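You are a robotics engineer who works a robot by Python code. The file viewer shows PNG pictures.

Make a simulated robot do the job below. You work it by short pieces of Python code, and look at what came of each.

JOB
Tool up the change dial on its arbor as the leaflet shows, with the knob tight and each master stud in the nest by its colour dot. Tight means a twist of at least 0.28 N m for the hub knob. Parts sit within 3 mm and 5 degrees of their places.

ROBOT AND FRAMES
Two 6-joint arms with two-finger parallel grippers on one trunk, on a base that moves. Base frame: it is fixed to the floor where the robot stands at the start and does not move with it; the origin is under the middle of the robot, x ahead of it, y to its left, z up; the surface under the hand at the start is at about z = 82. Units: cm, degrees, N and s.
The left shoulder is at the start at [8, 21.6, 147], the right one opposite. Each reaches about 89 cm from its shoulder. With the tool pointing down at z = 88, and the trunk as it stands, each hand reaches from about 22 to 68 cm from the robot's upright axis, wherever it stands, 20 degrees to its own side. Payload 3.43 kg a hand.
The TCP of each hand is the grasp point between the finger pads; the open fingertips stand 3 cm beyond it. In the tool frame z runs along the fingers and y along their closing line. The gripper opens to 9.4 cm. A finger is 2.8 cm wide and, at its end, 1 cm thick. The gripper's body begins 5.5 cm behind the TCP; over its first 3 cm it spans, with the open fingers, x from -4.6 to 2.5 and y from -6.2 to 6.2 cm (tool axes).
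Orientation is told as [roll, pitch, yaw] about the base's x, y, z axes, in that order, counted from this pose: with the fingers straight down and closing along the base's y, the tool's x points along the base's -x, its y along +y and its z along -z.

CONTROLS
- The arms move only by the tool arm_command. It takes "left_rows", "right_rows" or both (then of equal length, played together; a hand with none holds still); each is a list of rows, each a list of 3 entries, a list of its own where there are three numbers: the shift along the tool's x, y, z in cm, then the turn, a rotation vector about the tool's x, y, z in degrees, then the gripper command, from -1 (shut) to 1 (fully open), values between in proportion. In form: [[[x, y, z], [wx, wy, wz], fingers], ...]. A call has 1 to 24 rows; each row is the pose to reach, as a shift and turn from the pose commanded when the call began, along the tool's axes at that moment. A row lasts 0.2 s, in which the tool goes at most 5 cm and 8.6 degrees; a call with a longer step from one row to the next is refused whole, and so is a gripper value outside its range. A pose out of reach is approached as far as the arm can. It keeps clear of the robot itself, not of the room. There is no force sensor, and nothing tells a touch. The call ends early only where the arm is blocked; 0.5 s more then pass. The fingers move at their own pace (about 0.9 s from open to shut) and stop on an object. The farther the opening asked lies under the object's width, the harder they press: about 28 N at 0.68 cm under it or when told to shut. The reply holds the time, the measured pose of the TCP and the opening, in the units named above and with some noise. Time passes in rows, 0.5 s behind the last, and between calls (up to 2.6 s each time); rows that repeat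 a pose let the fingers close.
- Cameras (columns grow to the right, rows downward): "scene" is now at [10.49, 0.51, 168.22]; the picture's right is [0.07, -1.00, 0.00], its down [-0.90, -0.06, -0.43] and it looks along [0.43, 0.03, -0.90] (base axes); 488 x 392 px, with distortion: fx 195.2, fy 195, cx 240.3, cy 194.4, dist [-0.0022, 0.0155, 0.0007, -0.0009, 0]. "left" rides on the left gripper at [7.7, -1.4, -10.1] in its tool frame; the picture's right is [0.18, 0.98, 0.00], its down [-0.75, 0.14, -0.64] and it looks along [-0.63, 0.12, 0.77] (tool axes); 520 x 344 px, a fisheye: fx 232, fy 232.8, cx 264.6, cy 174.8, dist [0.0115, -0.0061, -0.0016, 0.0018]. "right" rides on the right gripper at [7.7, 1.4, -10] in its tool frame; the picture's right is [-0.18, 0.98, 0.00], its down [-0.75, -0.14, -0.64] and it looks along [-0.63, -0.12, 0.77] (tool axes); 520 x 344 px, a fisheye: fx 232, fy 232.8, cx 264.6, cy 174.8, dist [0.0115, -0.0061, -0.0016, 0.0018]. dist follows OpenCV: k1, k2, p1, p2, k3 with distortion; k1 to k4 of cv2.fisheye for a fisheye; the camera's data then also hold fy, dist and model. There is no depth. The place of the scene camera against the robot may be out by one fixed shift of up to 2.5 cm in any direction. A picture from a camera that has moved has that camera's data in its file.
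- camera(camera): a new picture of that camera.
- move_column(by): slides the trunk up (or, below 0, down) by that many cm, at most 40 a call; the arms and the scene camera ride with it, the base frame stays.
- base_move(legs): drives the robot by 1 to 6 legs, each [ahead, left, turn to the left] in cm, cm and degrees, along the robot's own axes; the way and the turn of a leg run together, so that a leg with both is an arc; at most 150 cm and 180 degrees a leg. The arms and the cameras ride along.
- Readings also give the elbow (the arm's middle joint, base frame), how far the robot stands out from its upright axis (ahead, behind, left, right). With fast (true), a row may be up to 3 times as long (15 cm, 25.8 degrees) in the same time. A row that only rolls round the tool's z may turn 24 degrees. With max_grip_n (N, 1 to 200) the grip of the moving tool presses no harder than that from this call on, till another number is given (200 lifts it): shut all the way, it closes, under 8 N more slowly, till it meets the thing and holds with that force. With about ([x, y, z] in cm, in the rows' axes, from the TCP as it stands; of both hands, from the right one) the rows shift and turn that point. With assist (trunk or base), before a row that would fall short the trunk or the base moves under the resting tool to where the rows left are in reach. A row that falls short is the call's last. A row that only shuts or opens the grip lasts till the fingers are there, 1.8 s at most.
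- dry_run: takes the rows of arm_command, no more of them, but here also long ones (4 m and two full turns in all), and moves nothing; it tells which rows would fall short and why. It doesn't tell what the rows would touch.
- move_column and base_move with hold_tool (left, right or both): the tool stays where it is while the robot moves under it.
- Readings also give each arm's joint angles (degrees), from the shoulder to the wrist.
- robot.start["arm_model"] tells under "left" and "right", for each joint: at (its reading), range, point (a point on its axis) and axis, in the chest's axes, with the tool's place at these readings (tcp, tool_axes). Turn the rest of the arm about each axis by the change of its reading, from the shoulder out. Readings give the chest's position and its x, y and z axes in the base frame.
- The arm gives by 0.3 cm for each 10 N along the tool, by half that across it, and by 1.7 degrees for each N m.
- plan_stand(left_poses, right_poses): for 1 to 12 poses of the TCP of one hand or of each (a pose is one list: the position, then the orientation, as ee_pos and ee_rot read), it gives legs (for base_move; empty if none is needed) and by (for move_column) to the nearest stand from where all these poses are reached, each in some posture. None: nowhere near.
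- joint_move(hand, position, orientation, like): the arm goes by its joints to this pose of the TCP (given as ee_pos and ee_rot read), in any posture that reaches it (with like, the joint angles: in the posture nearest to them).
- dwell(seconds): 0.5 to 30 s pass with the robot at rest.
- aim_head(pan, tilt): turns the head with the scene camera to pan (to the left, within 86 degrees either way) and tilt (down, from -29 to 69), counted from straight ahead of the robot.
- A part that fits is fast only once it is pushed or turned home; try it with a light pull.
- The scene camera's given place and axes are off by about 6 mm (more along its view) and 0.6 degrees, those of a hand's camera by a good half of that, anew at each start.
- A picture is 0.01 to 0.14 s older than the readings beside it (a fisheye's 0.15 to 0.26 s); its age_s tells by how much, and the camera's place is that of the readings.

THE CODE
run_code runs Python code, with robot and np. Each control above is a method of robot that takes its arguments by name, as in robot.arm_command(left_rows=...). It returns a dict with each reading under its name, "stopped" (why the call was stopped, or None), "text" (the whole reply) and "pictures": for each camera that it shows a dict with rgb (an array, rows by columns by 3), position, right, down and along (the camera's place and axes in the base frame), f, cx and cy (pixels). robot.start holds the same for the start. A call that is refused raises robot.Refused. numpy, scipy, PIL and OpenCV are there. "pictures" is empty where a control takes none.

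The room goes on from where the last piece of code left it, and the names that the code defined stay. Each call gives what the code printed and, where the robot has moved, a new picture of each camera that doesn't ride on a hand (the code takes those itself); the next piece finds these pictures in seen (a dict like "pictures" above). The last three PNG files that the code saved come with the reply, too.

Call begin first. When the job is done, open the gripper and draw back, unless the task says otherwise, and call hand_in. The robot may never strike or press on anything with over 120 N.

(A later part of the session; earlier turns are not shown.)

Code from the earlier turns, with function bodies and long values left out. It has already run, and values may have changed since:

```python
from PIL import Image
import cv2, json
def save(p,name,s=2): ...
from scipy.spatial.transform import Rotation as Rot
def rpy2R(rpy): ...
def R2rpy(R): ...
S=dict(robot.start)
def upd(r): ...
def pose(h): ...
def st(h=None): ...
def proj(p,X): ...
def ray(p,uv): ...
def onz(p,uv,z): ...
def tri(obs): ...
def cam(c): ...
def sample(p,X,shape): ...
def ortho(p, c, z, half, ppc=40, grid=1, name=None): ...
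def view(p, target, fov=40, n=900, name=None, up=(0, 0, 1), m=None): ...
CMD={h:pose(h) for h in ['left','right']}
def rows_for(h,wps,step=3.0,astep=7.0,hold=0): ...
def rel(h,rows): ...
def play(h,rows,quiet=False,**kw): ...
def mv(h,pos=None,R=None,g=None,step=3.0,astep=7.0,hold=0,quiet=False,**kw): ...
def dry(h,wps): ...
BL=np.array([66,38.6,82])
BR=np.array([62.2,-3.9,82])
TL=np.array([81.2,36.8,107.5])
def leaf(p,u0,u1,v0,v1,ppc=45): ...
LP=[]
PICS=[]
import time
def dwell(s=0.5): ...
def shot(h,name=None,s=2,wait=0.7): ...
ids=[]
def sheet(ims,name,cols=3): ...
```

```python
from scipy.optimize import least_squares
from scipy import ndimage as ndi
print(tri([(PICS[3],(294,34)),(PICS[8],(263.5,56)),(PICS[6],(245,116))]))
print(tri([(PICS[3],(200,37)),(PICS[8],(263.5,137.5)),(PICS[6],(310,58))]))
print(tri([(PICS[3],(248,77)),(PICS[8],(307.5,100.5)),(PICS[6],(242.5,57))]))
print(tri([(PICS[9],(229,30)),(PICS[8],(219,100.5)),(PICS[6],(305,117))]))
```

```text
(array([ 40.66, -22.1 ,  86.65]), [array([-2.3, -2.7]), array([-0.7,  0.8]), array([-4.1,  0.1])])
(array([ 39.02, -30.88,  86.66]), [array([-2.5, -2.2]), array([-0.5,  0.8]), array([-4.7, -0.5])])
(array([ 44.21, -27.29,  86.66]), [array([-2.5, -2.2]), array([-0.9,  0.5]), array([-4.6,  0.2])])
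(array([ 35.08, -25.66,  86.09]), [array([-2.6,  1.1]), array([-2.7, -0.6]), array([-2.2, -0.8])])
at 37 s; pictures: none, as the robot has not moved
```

```python
def blob(p,uv,rad=12,kind='red'):
    # centroid of the non-background blob near uv
    im=p['rgb'].astype(float);H,W=im.shape[:2]
    u,v=int(round(uv[0])),int(round(uv[1]))
    if u<rad+2 or v<rad+2 or u>W-rad-3 or v>H-rad-3: return None
    w=im[v-rad-2:v+rad+3,u-rad-2:u+rad+3]
    s=w[...,1]
    bg=np.percentile(s,20); c=s[rad-1:rad+6,rad-1:rad+6]; fg=np.median(c)
    if fg-bg<25: return None
    m=s>(fg+bg)/2; lab,n=ndi.label(m); l=lab[rad+2,rad+2]
    if l==0: return None
    m=lab==l
    if m[0].any() or m[-1].any() or m[:,0].any() or m[:,-1].any(): return None
    md=ndi.binary_dilation(m,iterations=2)
    a=np.clip((s-bg)/(fg-bg),0,1)*md; a[ndi.binary_erosion(m,iterations=2)]=1
    yy,xx=np.mgrid[:a.shape[0],:a.shape[1]]
    return np.array([(a*xx).sum()/a.sum()+u-rad-2,(a*yy).sum()/a.sum()+v-rad-2])
D0={'y':[40.66,-22.1,86.6],'b':[39.02,-30.88,86.6],'g':[44.21,-27.29,86.6],'w':[35.3,-25.66,86.6]}
obs=[]
for i in ids:
    for k,X in D0.items():
        uv=proj(PICS[i],X)[0]+[2,1]
        b=blob(PICS[i],uv,14)
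        if b is not None: obs.append((i,k,b))
print(len(obs))
def corr(p,c):
    q=dict(p); B=np.stack([p['right'],p['down'],p['along']],1)
    U,_,Vt=np.linalg.svd(B);B=U@Vt
    B2=B@Rot.from_rotvec(np.radians(c[3:6])).as_matrix()
    q['position']=p['position']+B@c[:3]; q['right'],q['down'],q['along']=B2.T
    if len(c)>6: q['f']=p['f']*(1+c[6]/100);q['fy']=p['fy']*(1+c[6]/100)
    return q
def bundle(obs,X0,nc=6,c0=None):
    keys=list(X0)
    def res(x):
        c=x[:nc];X={k:x[nc+3*j:nc+3+3*j] for j,k in enumerate(keys)}
        cs={i:corr(PICS[i],c) for i in set(o[0] for o in obs)}
        return np.concatenate([proj(cs[i],X[k])[0]-uv for i,k,uv in obs]+[c*0.3])
    s=least_squares(res,np.r_[np.zeros(nc),np.concatenate([X0[k] for k in keys])],loss='soft_l1')
    cov=np.linalg.inv(s.jac.T@s.jac)*np.mean(s.fun**2)
    print('c',np.round(s.x[:nc],3),'sd',np.round(np.sqrt(np.diag(cov))[:nc],3),'rms',np.sqrt(np.mean(s.fun**2)))
    X={k:s.x[nc+3*j:nc+3+3*j] for j,k in enumerate(keys)}
    return s.x[:nc],X,s.fun
c,X,f=bundle(obs,D0);print(X);print(f)
c7,X7,f=bundle(obs,D0,7);print(X7)
```

```text
22
c [-0.37 -0.07 -0.56  0.52 -0.04  0.75] sd [0.14 0.13 0.14 0.29 0.28 0.22] rms 0.22015000523556094
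{'y': array([ 40.53, -21.76,  84.72]), 'b': array([ 38.59, -31.37,  84.62]), 'g': array([ 44.36, -27.54,  84.78]), 'w': array([ 34.75, -25.6 ,  84.7 ])}
[-0.04 -0.14  0.   -0.34 -0.16  0.06  0.18 -0.26 -0.   -0.51 -0.18  0.39 -0.18  0.2  -0.25  0.3  -0.27  0.16  0.19 -0.09 -0.04 -0.13  0.15  0.02  0.03 -0.11
 -0.03  0.14 -0.13  0.1  -0.1   0.33 -0.21 -0.1   0.26 -0.07  0.04  0.06  0.11  0.12 -0.06  0.06  0.88 -0.23 -0.11 -0.02 -0.17  0.16 -0.01  0.22]
c [-0.37 -0.09 -0.43  0.5  -0.04  0.74 -0.46] sd [0.14 0.13 0.23 0.28 0.28 0.22 0.68] rms 0.21704002440321965
{'y': array([ 40.53, -21.77,  84.72]), 'b': array([ 38.59, -31.37,  84.62]), 'g': array([ 44.36, -27.53,  84.77]), 'w': array([ 34.75, -25.6 ,  84.69])}
at 37 s; pictures: none, as the robot has not moved
```

```python
def sync(h): dwell(0.6); CMD[h]=pose(h)
sync('right')
ids2=[]
for pos,rp in [((39,-26,92.5),(0,0,0)),((36,-26,93),(0,-35,0)),((40,-22,95),(-25,-5,0)),((40,-31,95),(28,-5,0)),((40,-26,93),(0,0,-60)),((40,-26,93),(0,15,-100)),((40,-26,93),(0,0,0)),((40,-26,93),(0,0,80)),((41,-26,93),(0,0,150)),((41,-26,100),(0,0,100)),((34,-26,106),(0,-22,0))]:
    r=mv('right',pos,rp,astep=8)
    ids2.append(shot('right')['id'])
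sheet([PICS[i]['rgb'] for i in ids2],'a.png')
for i in ids2:
    for k in X:
        uv=proj(corr(PICS[i],c),X[k])[0]
        b=blob(PICS[i],uv,18)
        if b is not None and np.linalg.norm(b-uv)<5: obs.append((i,k,b))
print(len(obs))
c,X,f=bundle(obs,X);print(X);print(f)
c7,X7,f=bundle(obs,X,7);print(X7)
```

```text
right at [ 39.14 -26.14  92.5 ] [-0.1  0.2 -0.2] err [ 0.14 -0.14  0.  ] rerr [-0.1  0.2 -0.2] open 9.39 q [8.3, -6.5, 0.0, 107.8, 0.0, -101.4, -8.2] t 38.2
right at [ 36.1  -26.13  93.05] [  0.  -35.1   0.3] err [ 0.1  -0.13  0.05] rerr [ 0.  -0.1  0.3] open 9.39 q [15.8, -29.8, 0.0, 119.8, 11.0, -56.6, -19.4] t 40.4
right at [ 39.96 -22.14  95.01] [-24.9  -4.8   0.2] err [-0.04 -0.14  0.01] rerr [0.1  0.2  0.21] open 9.39 q [-14.9, -6.3, 0.0, 108.8, -25.9, -103.1, 9.9] t 42.6
right at [ 40.1  -31.08  94.81] [28.  -5.1  0.1] err [ 0.1  -0.08 -0.19] rerr [ 0.  -0.1  0.1] open 9.39 q [32.1, 0.6, 0.0, 100.1, 27.9, -110.0, -25.9] t 45.1
right at [ 40.21 -26.18  92.98] [ -0.3   0.  -59.9] err [ 0.21 -0.18 -0.02] rerr [-0.15  0.26  0.1 ] open 9.39 q [8.1, -4.8, 0.0, 107.1, -0.1, -102.4, 51.7] t 48.0
right at [ 40.19 -26.11  92.99] [  0.2  15.  -99.8] err [ 0.19 -0.11 -0.01] rerr [-0.03 -0.19  0.15] open 9.39 q [17.3, -4.7, 0.0, 105.7, 15.3, -102.4, 85.6] t 50.2
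right at [ 40.16 -26.21  92.97] [0.2 0.1 0.1] err [ 0.16 -0.21 -0.03] rerr [0.2 0.1 0.1] open 9.39 q [8.2, -4.9, 0.0, 107.1, 0.2, -102.4, -8.3] t 54.1
right at [ 40.11 -26.1   92.97] [-0.3  0.  80.3] err [ 0.11 -0.1  -0.03] rerr [-0.05 -0.3   0.3 ] open 9.39 q [8.0, -5.1, 0.0, 107.2, 0.0, -101.9, -88.4] t 57.1
right at [ 40.98 -26.04  92.97] [  0.1  -0.1 150. ] err [-0.02 -0.04 -0.03] rerr [-0.04  0.14  0.  ] open 9.39 q [7.9, -3.4, 0.0, 105.7, 0.1, -102.4, -157.9] t 60.1
right at [ 41.09 -26.16  99.83] [ 0.2  0.2 99.9] err [ 0.09 -0.16 -0.17] rerr [-0.23  0.16 -0.1 ] open 9.39 q [7.7, -1.1, 0.0, 115.8, -0.1, -114.7, -107.6] t 62.6
right at [ 34.01 -26.12 105.97] [  0.3 -22.3  -0.3] err [ 0.01 -0.12 -0.03] rerr [ 0.28 -0.3  -0.19] open 9.39 q [14.2, -22.2, 0.0, 143.1, 5.6, -99.3, -12.0] t 66.2
66
c [-0.17 -0.05 -0.66  0.38 -0.18  0.04] sd [0.08 0.05 0.1  0.16 0.24 0.17] rms 0.513655325506969
{'y': array([ 40.47, -21.81,  84.92]), 'b': array([ 38.64, -31.39,  84.95]), 'g': array([ 44.33, -27.53,  84.94]), 'w': array([ 34.77, -25.7 ,  84.94])}
[-0.1  -0.43 -0.12 -0.34 -0.19 -0.37  0.17 -0.71  0.12 -1.15  0.06  0.3  -0.04  0.23  0.03  0.1  -0.02  0.15  0.42 -0.15  0.19  0.21  0.37  0.06  0.22  0.
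 -0.5   0.18 -0.37  0.39 -0.49  0.22 -0.48  0.25 -0.19  0.51 -0.12  0.83 -0.32  0.58 -0.11  0.63  0.69 -0.27 -0.57 -0.28 -0.57 -0.27 -0.46 -0.19 -0.85 -0.36
  0.55  0.66  0.45  0.35  0.48  0.9   0.51  0.41  0.38  0.02  0.46 -0.11  0.34 -0.03  0.45 -0.07 -0.37  0.29 -0.26 -0.17 -0.2   0.11 -0.3   0.06 -0.57  0.33
 -0.62  1.02 -0.48  0.77 -0.81  0.61  0.77 -0.62  0.66 -0.22  0.61 -0.44  0.62 -0.55  0.37  0.18  0.46  0.04  0.49  0.07  0.35  0.08  0.64  0.32  0.59  0.05
  0.77 -0.02  0.58  0.13 -1.23 -1.62 -0.95 -1.25 -1.29 -1.84 -0.93 -1.05 -0.28  0.3  -0.37  0.25 -0.31  0.2  -0.36  0.29  0.28 -0.38  0.17 -0.48  0.32 -0.2
  0.24 -0.52 -0.05 -0.02 -0.2   0.11 -0.05  0.01]
c [-0.18 -0.14 -0.48  0.15 -0.17  0.04 -0.9 ] sd [0.08 0.1  0.21 0.29 0.24 0.17 0.95] rms 0.5094872882846487
{'y': array([ 40.47, -21.81,  84.92]), 'b': array([ 38.63, -31.39,  84.95]), 'g': array([ 44.33, -27.53,  84.94]), 'w': array([ 34.77, -25.7 ,  84.94])}
at 67 s; pictures: scene, a.png
```

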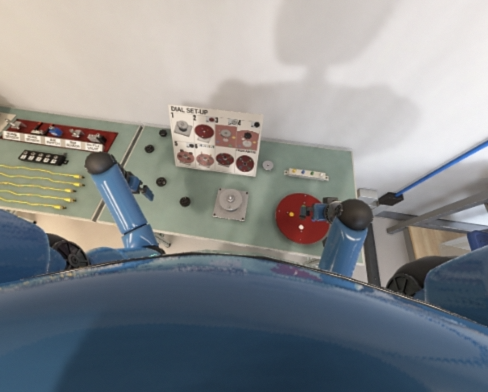

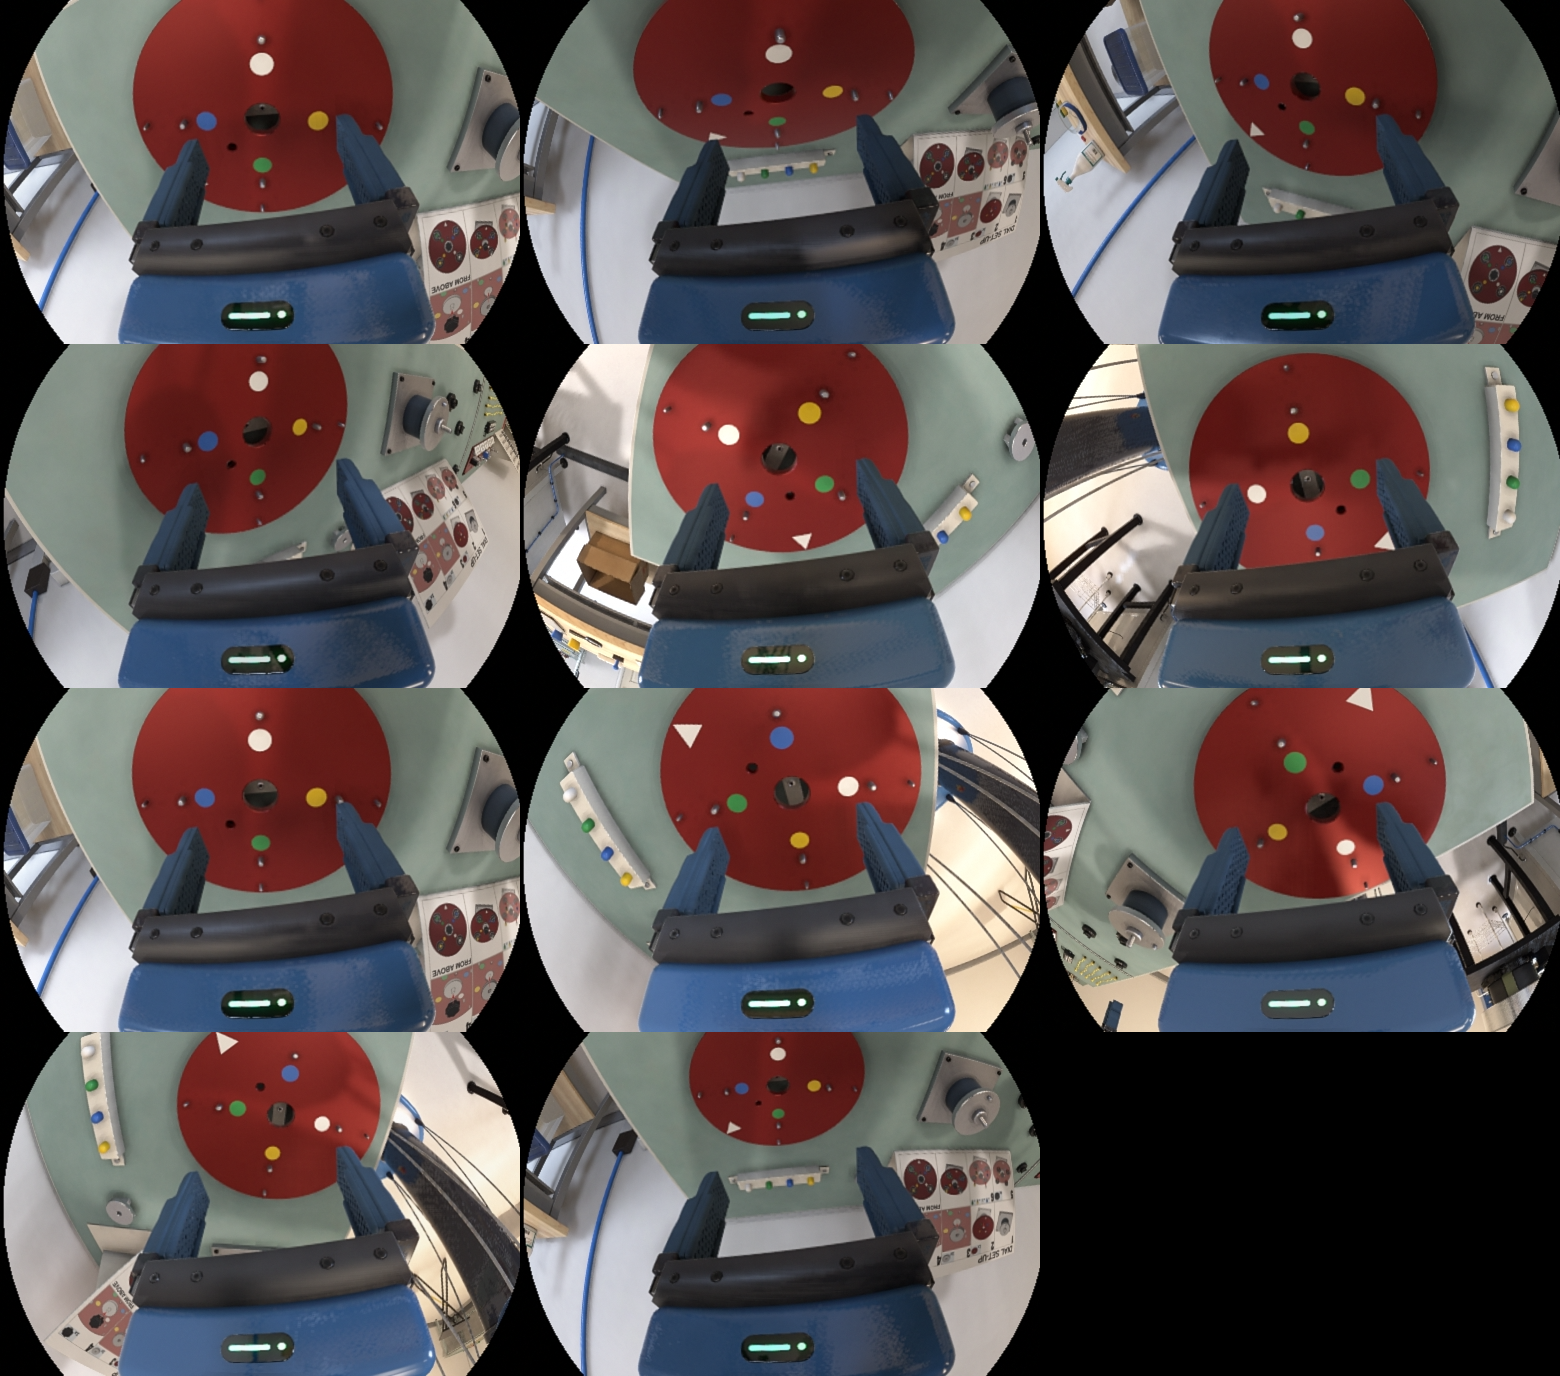

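```python
CAL={'right':c.copy(),'left':np.zeros(6)}
def P(i): 
    p=PICS[i]; return corr(p,CAL[p['h']])
DX={k:v.copy() for k,v in X.items()}
dc=np.mean([DX[k] for k in 'ybgw'],0);print(dc)
ortho(P(16),dc,84.94,13,40,1,'a.png')
mv('right',(40,0,103),(0,-15,0))
ida=[]
for pos,rp in [((46,8,98),(0,0,0)),((42,8,97),(0,-35,0)),((45,8,98),(0,0,70)),((45,6,97),(0,-30,90)),((46,7,98),(0,0,0)),((46,7,98),(0,0,-70))]:
    r=mv('right',pos,rp,astep=8)
    ida.append(shot('right')['id'])
print(ida)
sheet([PICS[i]['rgb'] for i in ida],'b.png')
```

```text
[ 39.55 -26.61  84.94]
right at [ 40.06  -0.09 103.02] [  0.  -15.    0.2] err [ 0.06 -0.09  0.02] rerr [0.  0.  0.2] open 9.39 q [-38.7, 1.9, 0.0, 117.3, -9.6, -107.2, 34.8] t 69.3
right at [45.82  7.74 97.95] [-0.1  0.   0. ] err [-0.18 -0.26 -0.05] rerr [-0.1 -0.  -0. ] open 9.39 q [-37.9, 20.7, 0.0, 83.6, 0.0, -104.4, 37.9] t 70.8
right at [41.77  7.94 97.02] [  0.1 -35.1  -0.2] err [-0.23 -0.06  0.02] rerr [ 0.08 -0.1  -0.14] open 9.39 q [-53.1, 2.1, 0.0, 100.2, -27.7, -80.5, 52.4] t 72.9
right at [44.97  8.13 97.95] [ 0.2  0.  70.4] err [-0.03  0.13 -0.05] rerr [0.07 0.19 0.4 ] open 9.39 q [-38.5, 19.6, 0.0, 85.4, 0.2, -104.9, -31.8] t 75.9
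right at [45.13  5.88 97.1 ] [ -0.2 -30.3  90.2] err [ 0.13 -0.12  0.1 ] rerr [ 0.3  -0.17  0.1 ] open 9.39 q [-24.8, 8.5, 0.0, 93.9, 27.2, -88.9, -62.7] t 78.1
right at [46.02  7.09 97.99] [-0.1  0.  -0.1] err [ 0.02  0.09 -0.01] rerr [-0.1  0.  -0.1] open 9.39 q [-36.9, 20.0, 0.0, 84.8, -0.1, -104.8, 37.0] t 81.7
right at [46.    7.04 98.04] [ -0.3  -0.1 -69.9] err [0.   0.04 0.04] rerr [-0.2   0.25  0.1 ] open 9.39 q [-36.8, 20.1, 0.0, 84.7, 0.0, -105.1, 106.8] t 84.5
[21, 22, 23, 24, 25, 26]
at 85 s; pictures: scene, a.png, b.png
```

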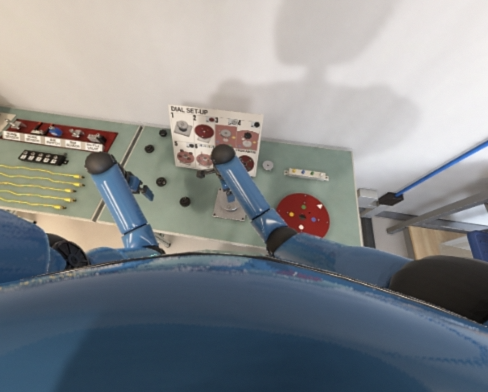

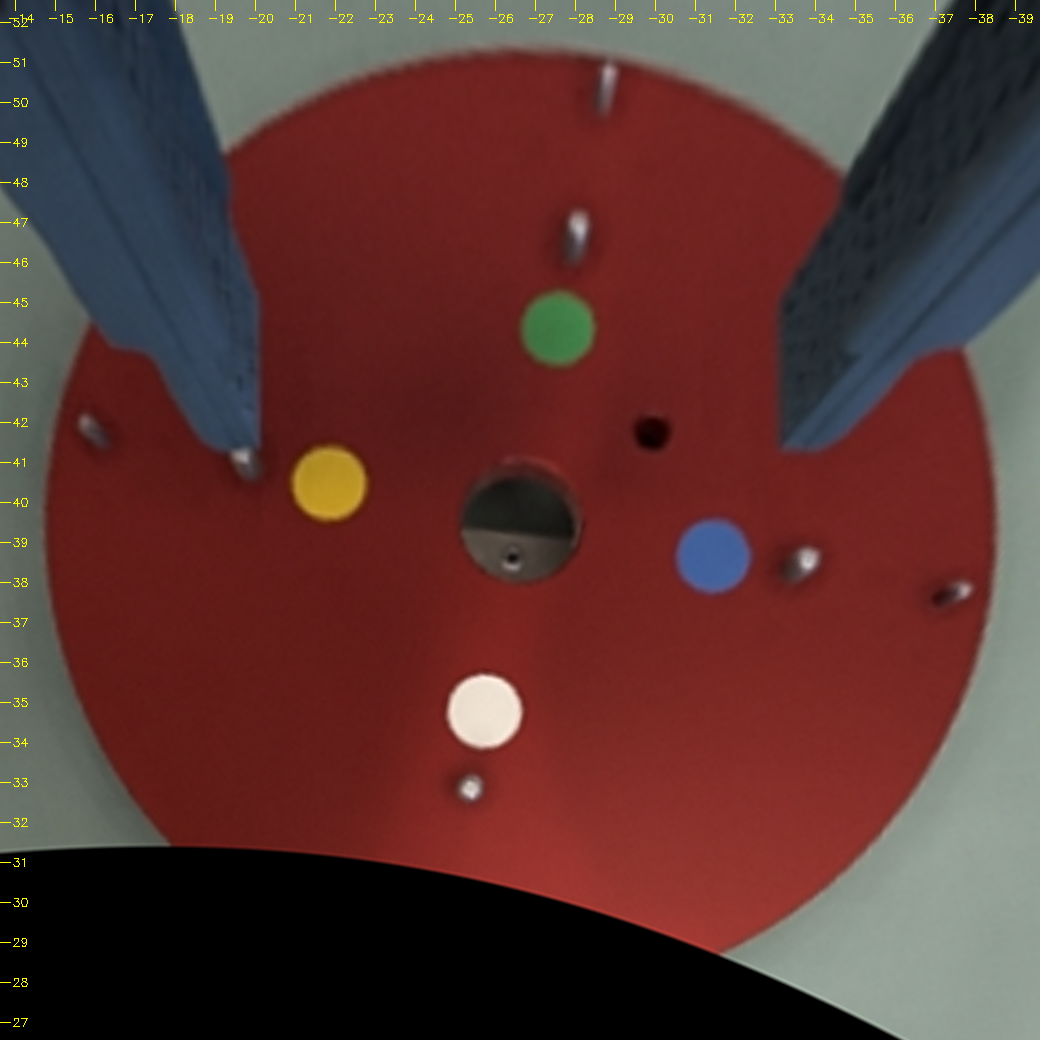

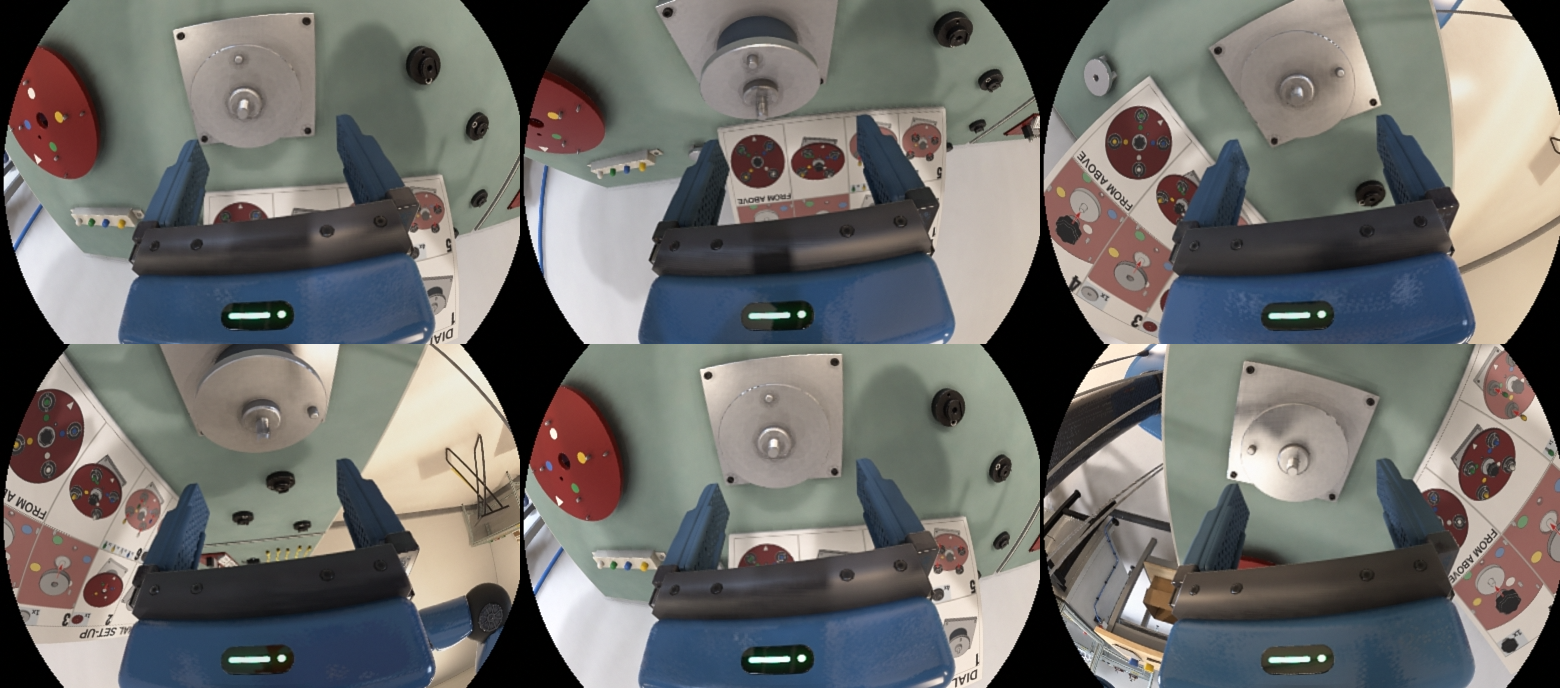

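```python
V=[view(P(i),(45.5,7,89),fov=45,n=520) for i in ida]
sheet([v['rgb'] for v in V],'a.png')
V2=[view(P(i),(45.5,7,87),fov=40,n=520) for i in (9,13,20,16,1)]
sheet([v['rgb'] for v in V2],'b.png')
```

```text
at 85 s; pictures: a.png, b.png
```

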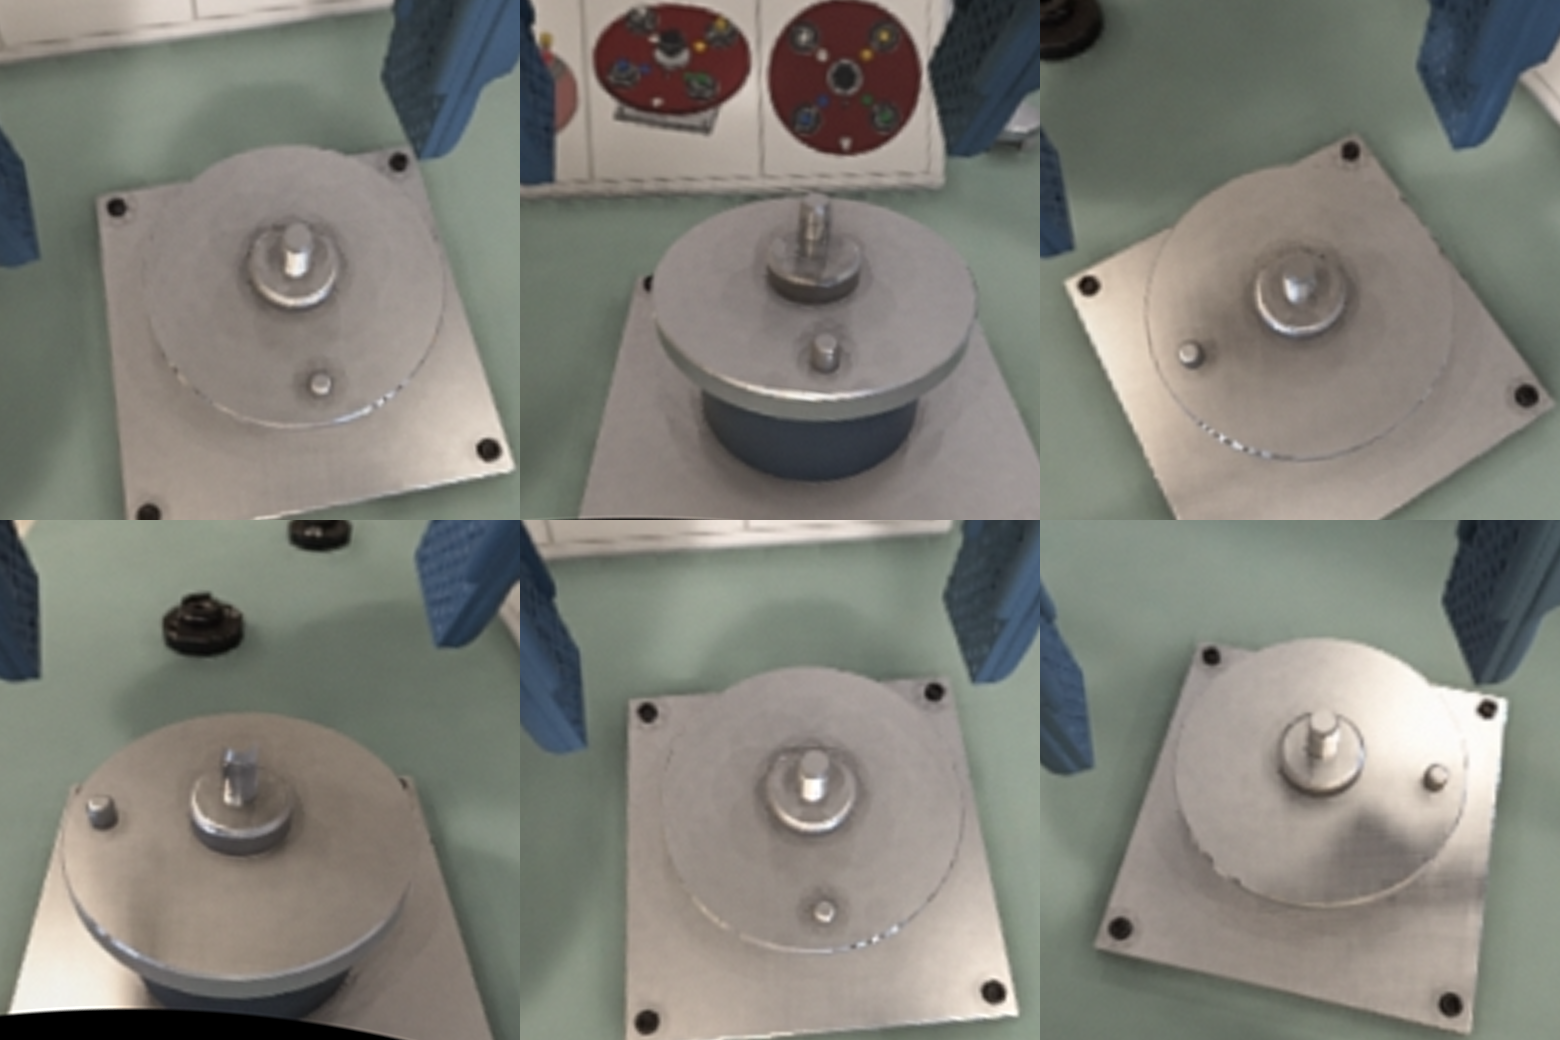

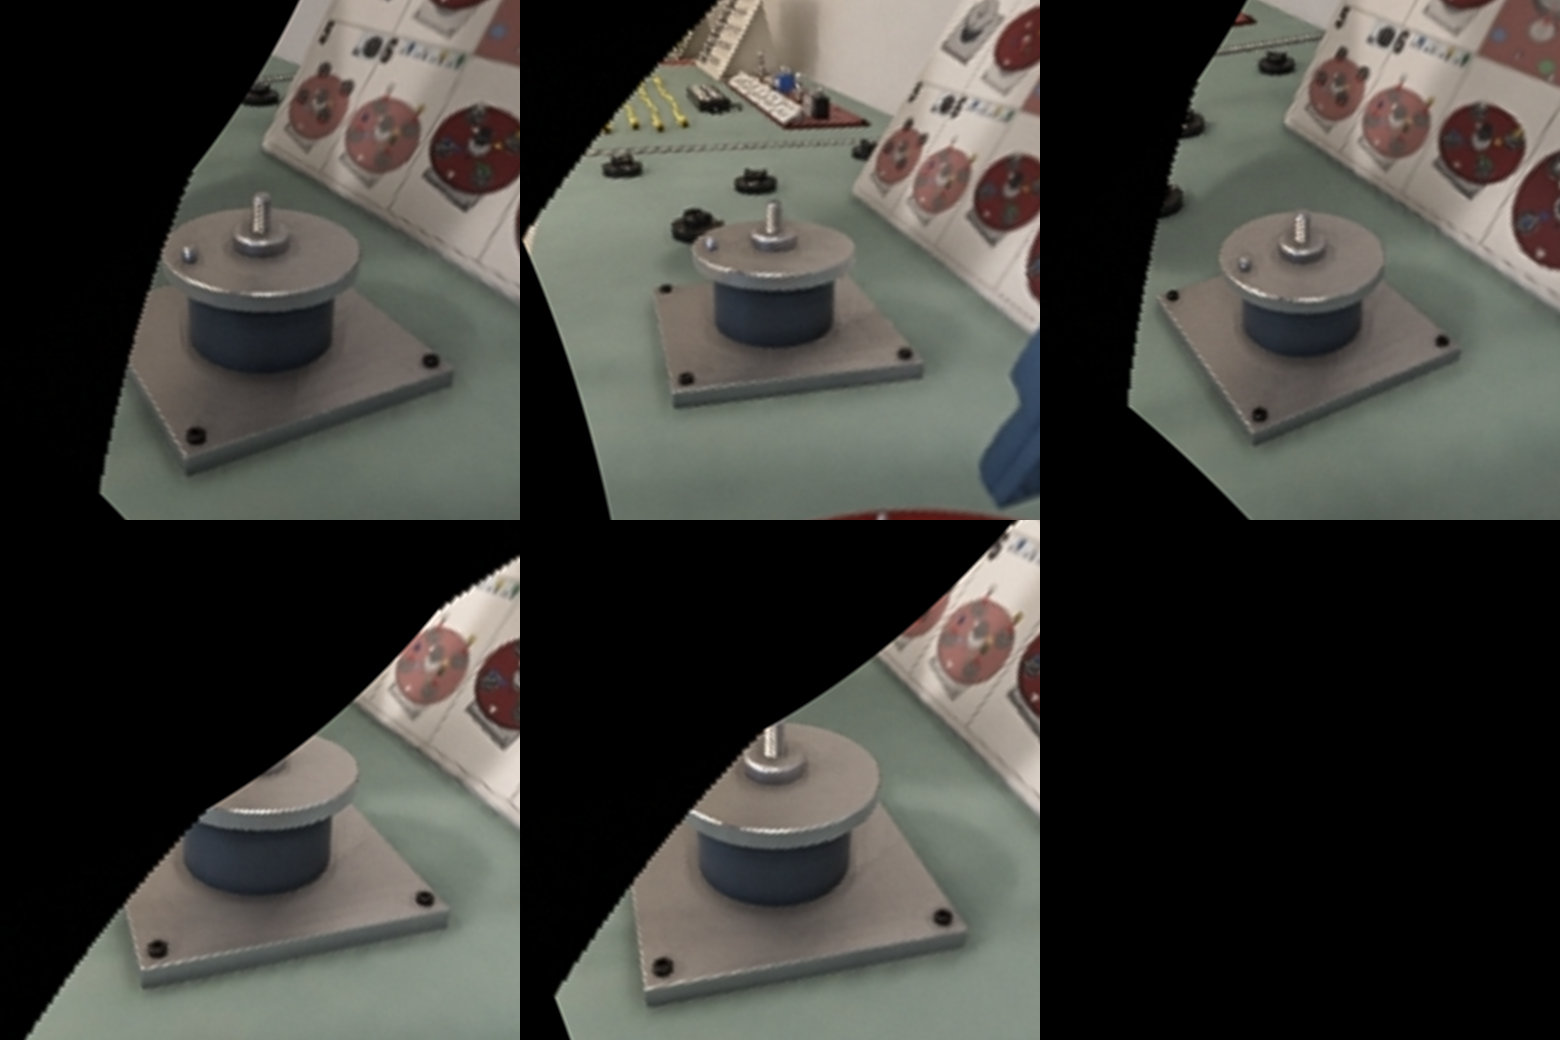

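```python
F={'FL':[(0,(116,208)),(2,(310,151)),(4,(127,192)),(5,(80,408))],
'FR':[(0,(398,162)),(2,(486,395)),(4,(414,172)),(5,(171,136))],
'NR':[(0,(488,449)),(4,(473,472)),(5,(447,189))],
'NL':[(0,(149,514)),(2,(49,286)),(4,(126,502)),(5,(410,484))],
'pin':[(0,(320,384)),(1,(305,345)),(2,(149,353)),(3,(100,283)),(4,(304,391)),(5,(396,255))],
'stud':[(0,(297,238)),(1,(295,201)),(2,(259,271)),(3,(238,237)),(4,(294,244)),(5,(284,201))]}
AX={}
for k,o in F.items():
    AX[k],e=tri([(V[i],uv) for i,uv in o]);print(k,AX[k],np.array(e).tolist())
print(np.mean([AX[k] for k in ['FL','FR','NR','NL']],0))
def circ(c,r,n=90,R=np.eye(3)):
    t=np.linspace(0,2*np.pi,n+1); return np.array(c,float)+np.stack([r*np.cos(t),r*np.sin(t),0*t],1)@R.T
def draw(v,curves,col=(0,255,0),im=None,dots=False):
    im=v['rgb'].copy() if im is None else im
    for C in curves:
        uv=proj(v,C)
        if dots:
            for q in uv[::3]: cv2.circle(im,tuple(np.round(q*16).astype(int)),12,col,-1,cv2.LINE_AA,4)
        else: cv2.polylines(im,[np.round(uv*16).astype(np.int32)],False,col,1,cv2.LINE_AA,4)
    return im
```

```text
FL [52.01 11.86 83.34] [[0.4, -0.0], [0.9, -1.5], [1.2, 0.2], [1.2, 1.4]]
FR [50.65 -1.12 83.45] [[-1.4, 0.8], [1.2, -0.2], [0.4, -0.0], [0.6, -0.5]]
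NR [37.68  0.06 83.21] [[-1.4, 0.5], [1.1, -0.1], [-0.1, -0.3]]
NL [39.01 13.15 83.37] [[0.0, 0.8], [0.2, -1.3], [2.8, -1.4], [1.0, 1.8]]
pin [40.92  6.41 89.32] [[-0.8, -1.4], [1.2, 4.7], [2.0, -1.6], [0.5, -2.7], [1.3, -1.2], [2.6, -0.2]]
stud [44.87  5.95 91.24] [[1.3, 2.4], [2.6, 6.5], [4.4, -1.6], [3.0, -10.6], [3.5, 1.1], [-0.4, 1.8]]
[44.84  5.99 83.34]
at 85 s; pictures: none, as the robot has not moved
```

```python
AC=np.array([44.85,5.98])
Vs=[view(P(i),(44.85,6,89.5),fov=f,n=760) for i,f in ((22,40),(24,42),(13,17),(25,35))]
cur=[circ((*AC,88.7),5.0),circ((*AC,89.5),1.45),circ((*AC,88.7),1.45),circ((*AC,91.5),.5),circ((40.92,6.41,89.35),.35)]
sheet([draw(v,cur,dots=True) for v in Vs],'a.png',2)
```

```text
at 85 s; pictures: a.png
```

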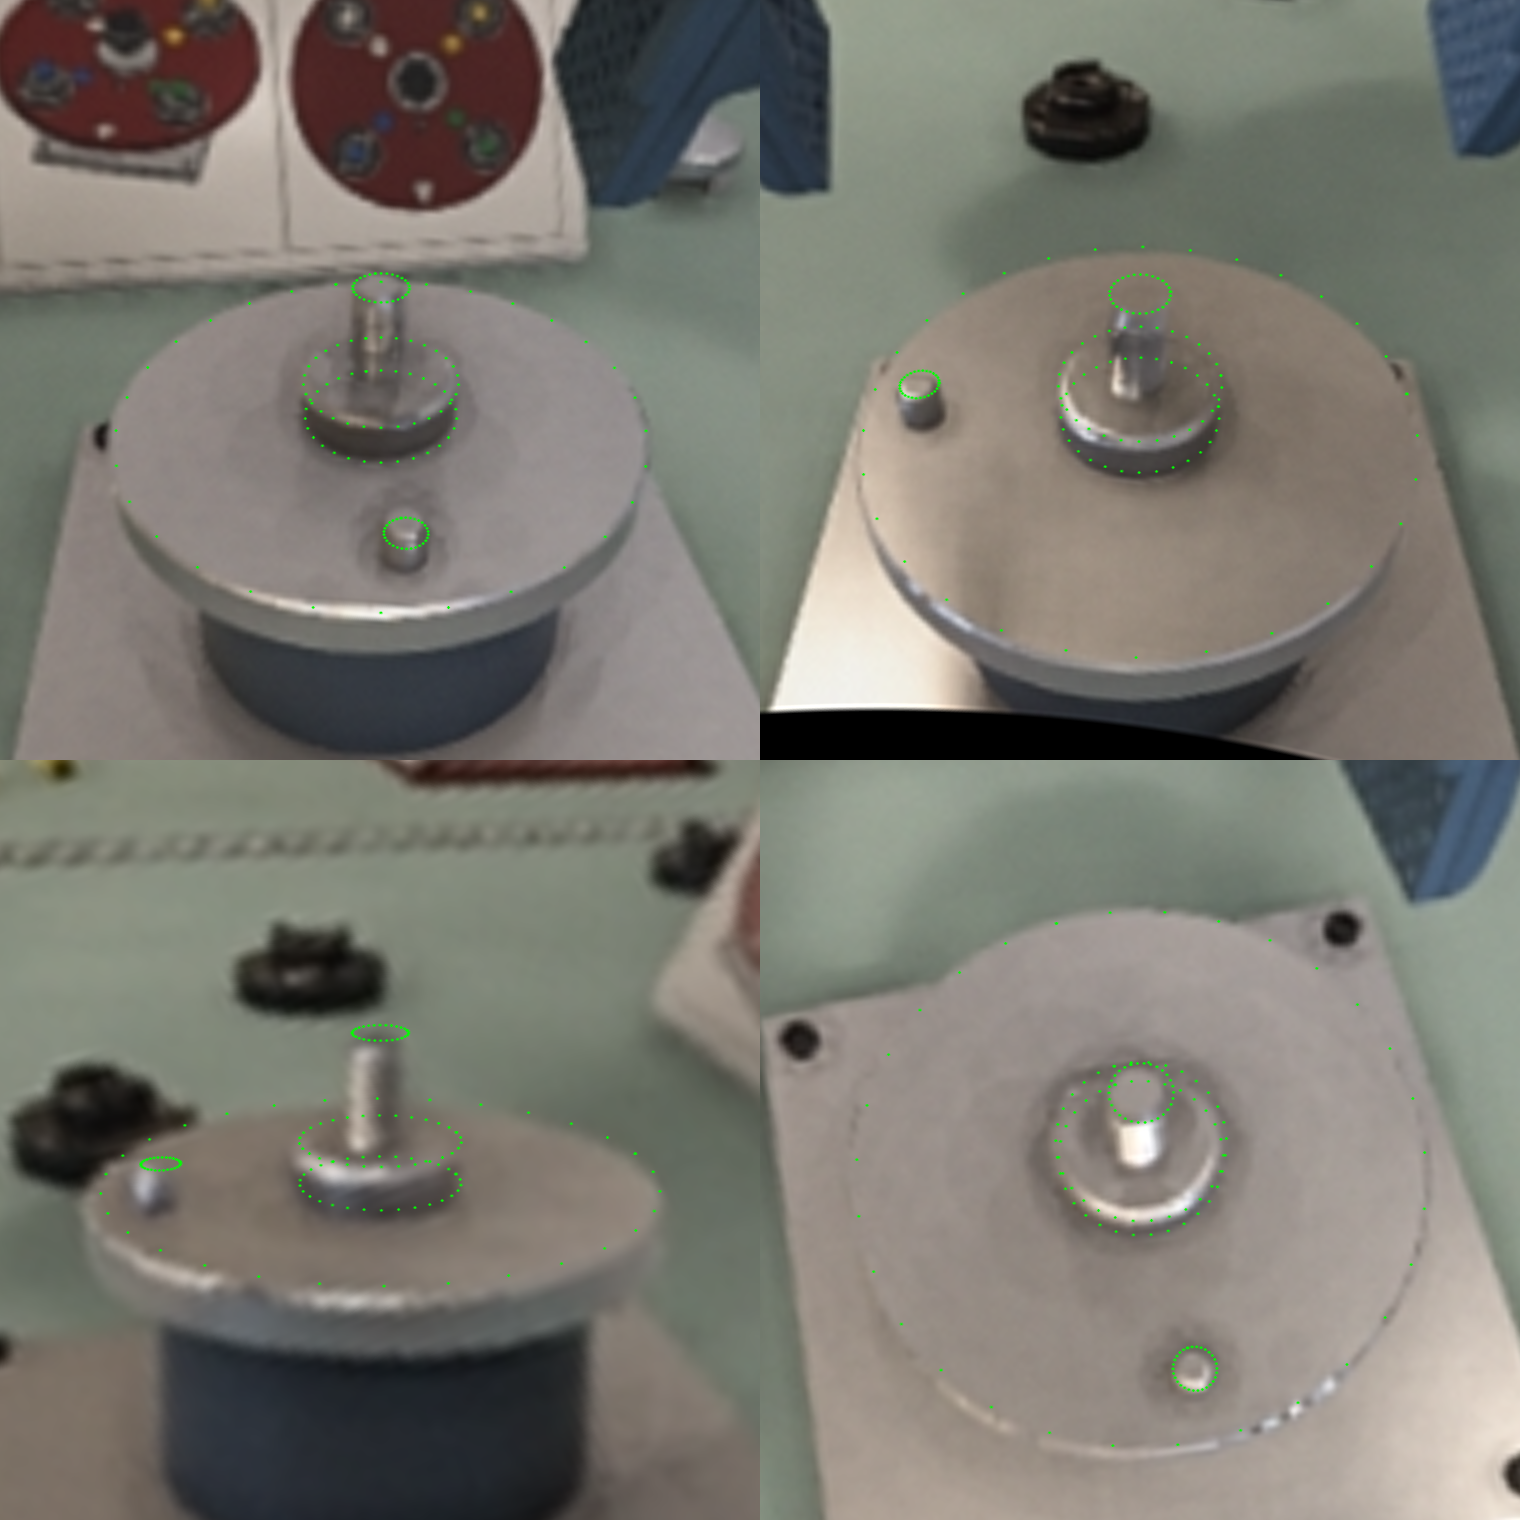

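```python
mv('right',(46,-15,100),(0,-5,0),astep=8)
mv('right',(44,-30,100),(0,-5,0),astep=8)
sync('left')
idl=[]
for pos,rp in [((49,29,91),(0,0,0)),((58,42,92),(0,0,0)),((45,54,91),(0,0,0)),((66,55,95),(0,-20,0))]:
    r=mv('left',pos,rp,astep=8)
    idl.append(shot('left')['id'])
print(idl)
sheet([cv2.resize(PICS[i]['rgb'],None,fx=1.5,fy=1.5,interpolation=cv2.INTER_CUBIC) for i in idl],'a.png',2)
def gam(im,g=0.55): return (255*(im/255.)**g).astype(np.uint8)
sheet([gam(view(P(i),t,fov=f,n=600)['rgb']) for i,t,f in [(idl[0],(45,28.3,83),24),(idl[1],(55.2,42.2,83),24),(idl[2],(41,54,83),24),(idl[3],(75,53.5,83),17),(idl[3],(86.5,49.5,83),14)]],'b.png',3)
```

```text
right at [ 46.04 -15.04  99.93] [ 0.1 -5.1  0.3] err [ 0.04 -0.04 -0.07] rerr [ 0.1  -0.1   0.31] open 9.39 q [-10.1, 3.9, 0.0, 110.1, -0.8, -108.9, 9.5] t 87.5
right at [ 44.25 -29.84 100.07] [ 0.1 -5.1  0.3] err [0.25 0.16 0.07] rerr [ 0.1  -0.1   0.31] open 9.39 q [13.8, 1.9, 0.0, 112.5, 1.4, -109.5, -13.5] t 89.2
left at [48.99 29.   90.65] [0.1 0.  0.1] err [-0.01  0.   -0.35] rerr [0.1 0.  0.1] open 9.4 q [10.4, 9.6, 0.0, 86.4, 0.0, -95.9, -10.3] t 91.7
left at [57.96 41.92 91.88] [-0.1  0.2  0. ] err [-0.04 -0.08 -0.12] rerr [-0.1  0.2  0. ] open 9.4 q [22.2, 32.2, 0.0, 54.2, 0.1, -86.5, -22.1] t 94.1
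left at [44.9  54.   90.72] [ 0.  -0.1  0. ] err [-0.1   0.   -0.28] rerr [-0.  -0.1 -0. ] open 9.4 q [41.4, 22.5, 0.0, 68.0, 0.1, -90.4, -41.3] t 96.5
time: 99.3
left_ee_pos: [64.3, 54.75, 94.47]
left_ee_rot: [0.0, -18.4, 0.1]
left_opening: 9.4
left_joint angles: [33.7, 56.9, 0.0, 9.1, 12.8, -51.3, -40.4]
left_elbow: [34.83, 39.38, 130.2]
left hand out of reach, approached as far as the arm can: row 8 (row 8: the arm is stretched; short by 1.9 cm and 2.0 degrees)
right_ee_pos: [44.13, -29.94, 100.11]
right_ee_rot: [0.0, -5.1, 0.2]
right_opening: 9.39
right_joint angles: [13.8, 1.8, 0.0, 112.3, 1.3, -109.1, -13.5]
right_elbow: [12.84, -22.73, 110.78]
left joints allow a turn about the tool's z of: [130.0, -210.0]
trunk travel left (down, up): [-80.1, 3.9]
robot x, y, heading: [0.07, -0.16, -0.1]
stands out: [66.7, 33.2, 61.0, 36.2]
chest position: [0.05, 0.04, 146.99]
chest axes: [[1.0, 0.0, 0.0], [0.0, 1.0, 0.0], [0.0, 0.0, 1.0]]
head pan, tilt: [3.8, 64.5]
[27, 28, 29, 30]
at 100 s; pictures: scene, a.png, b.png
```

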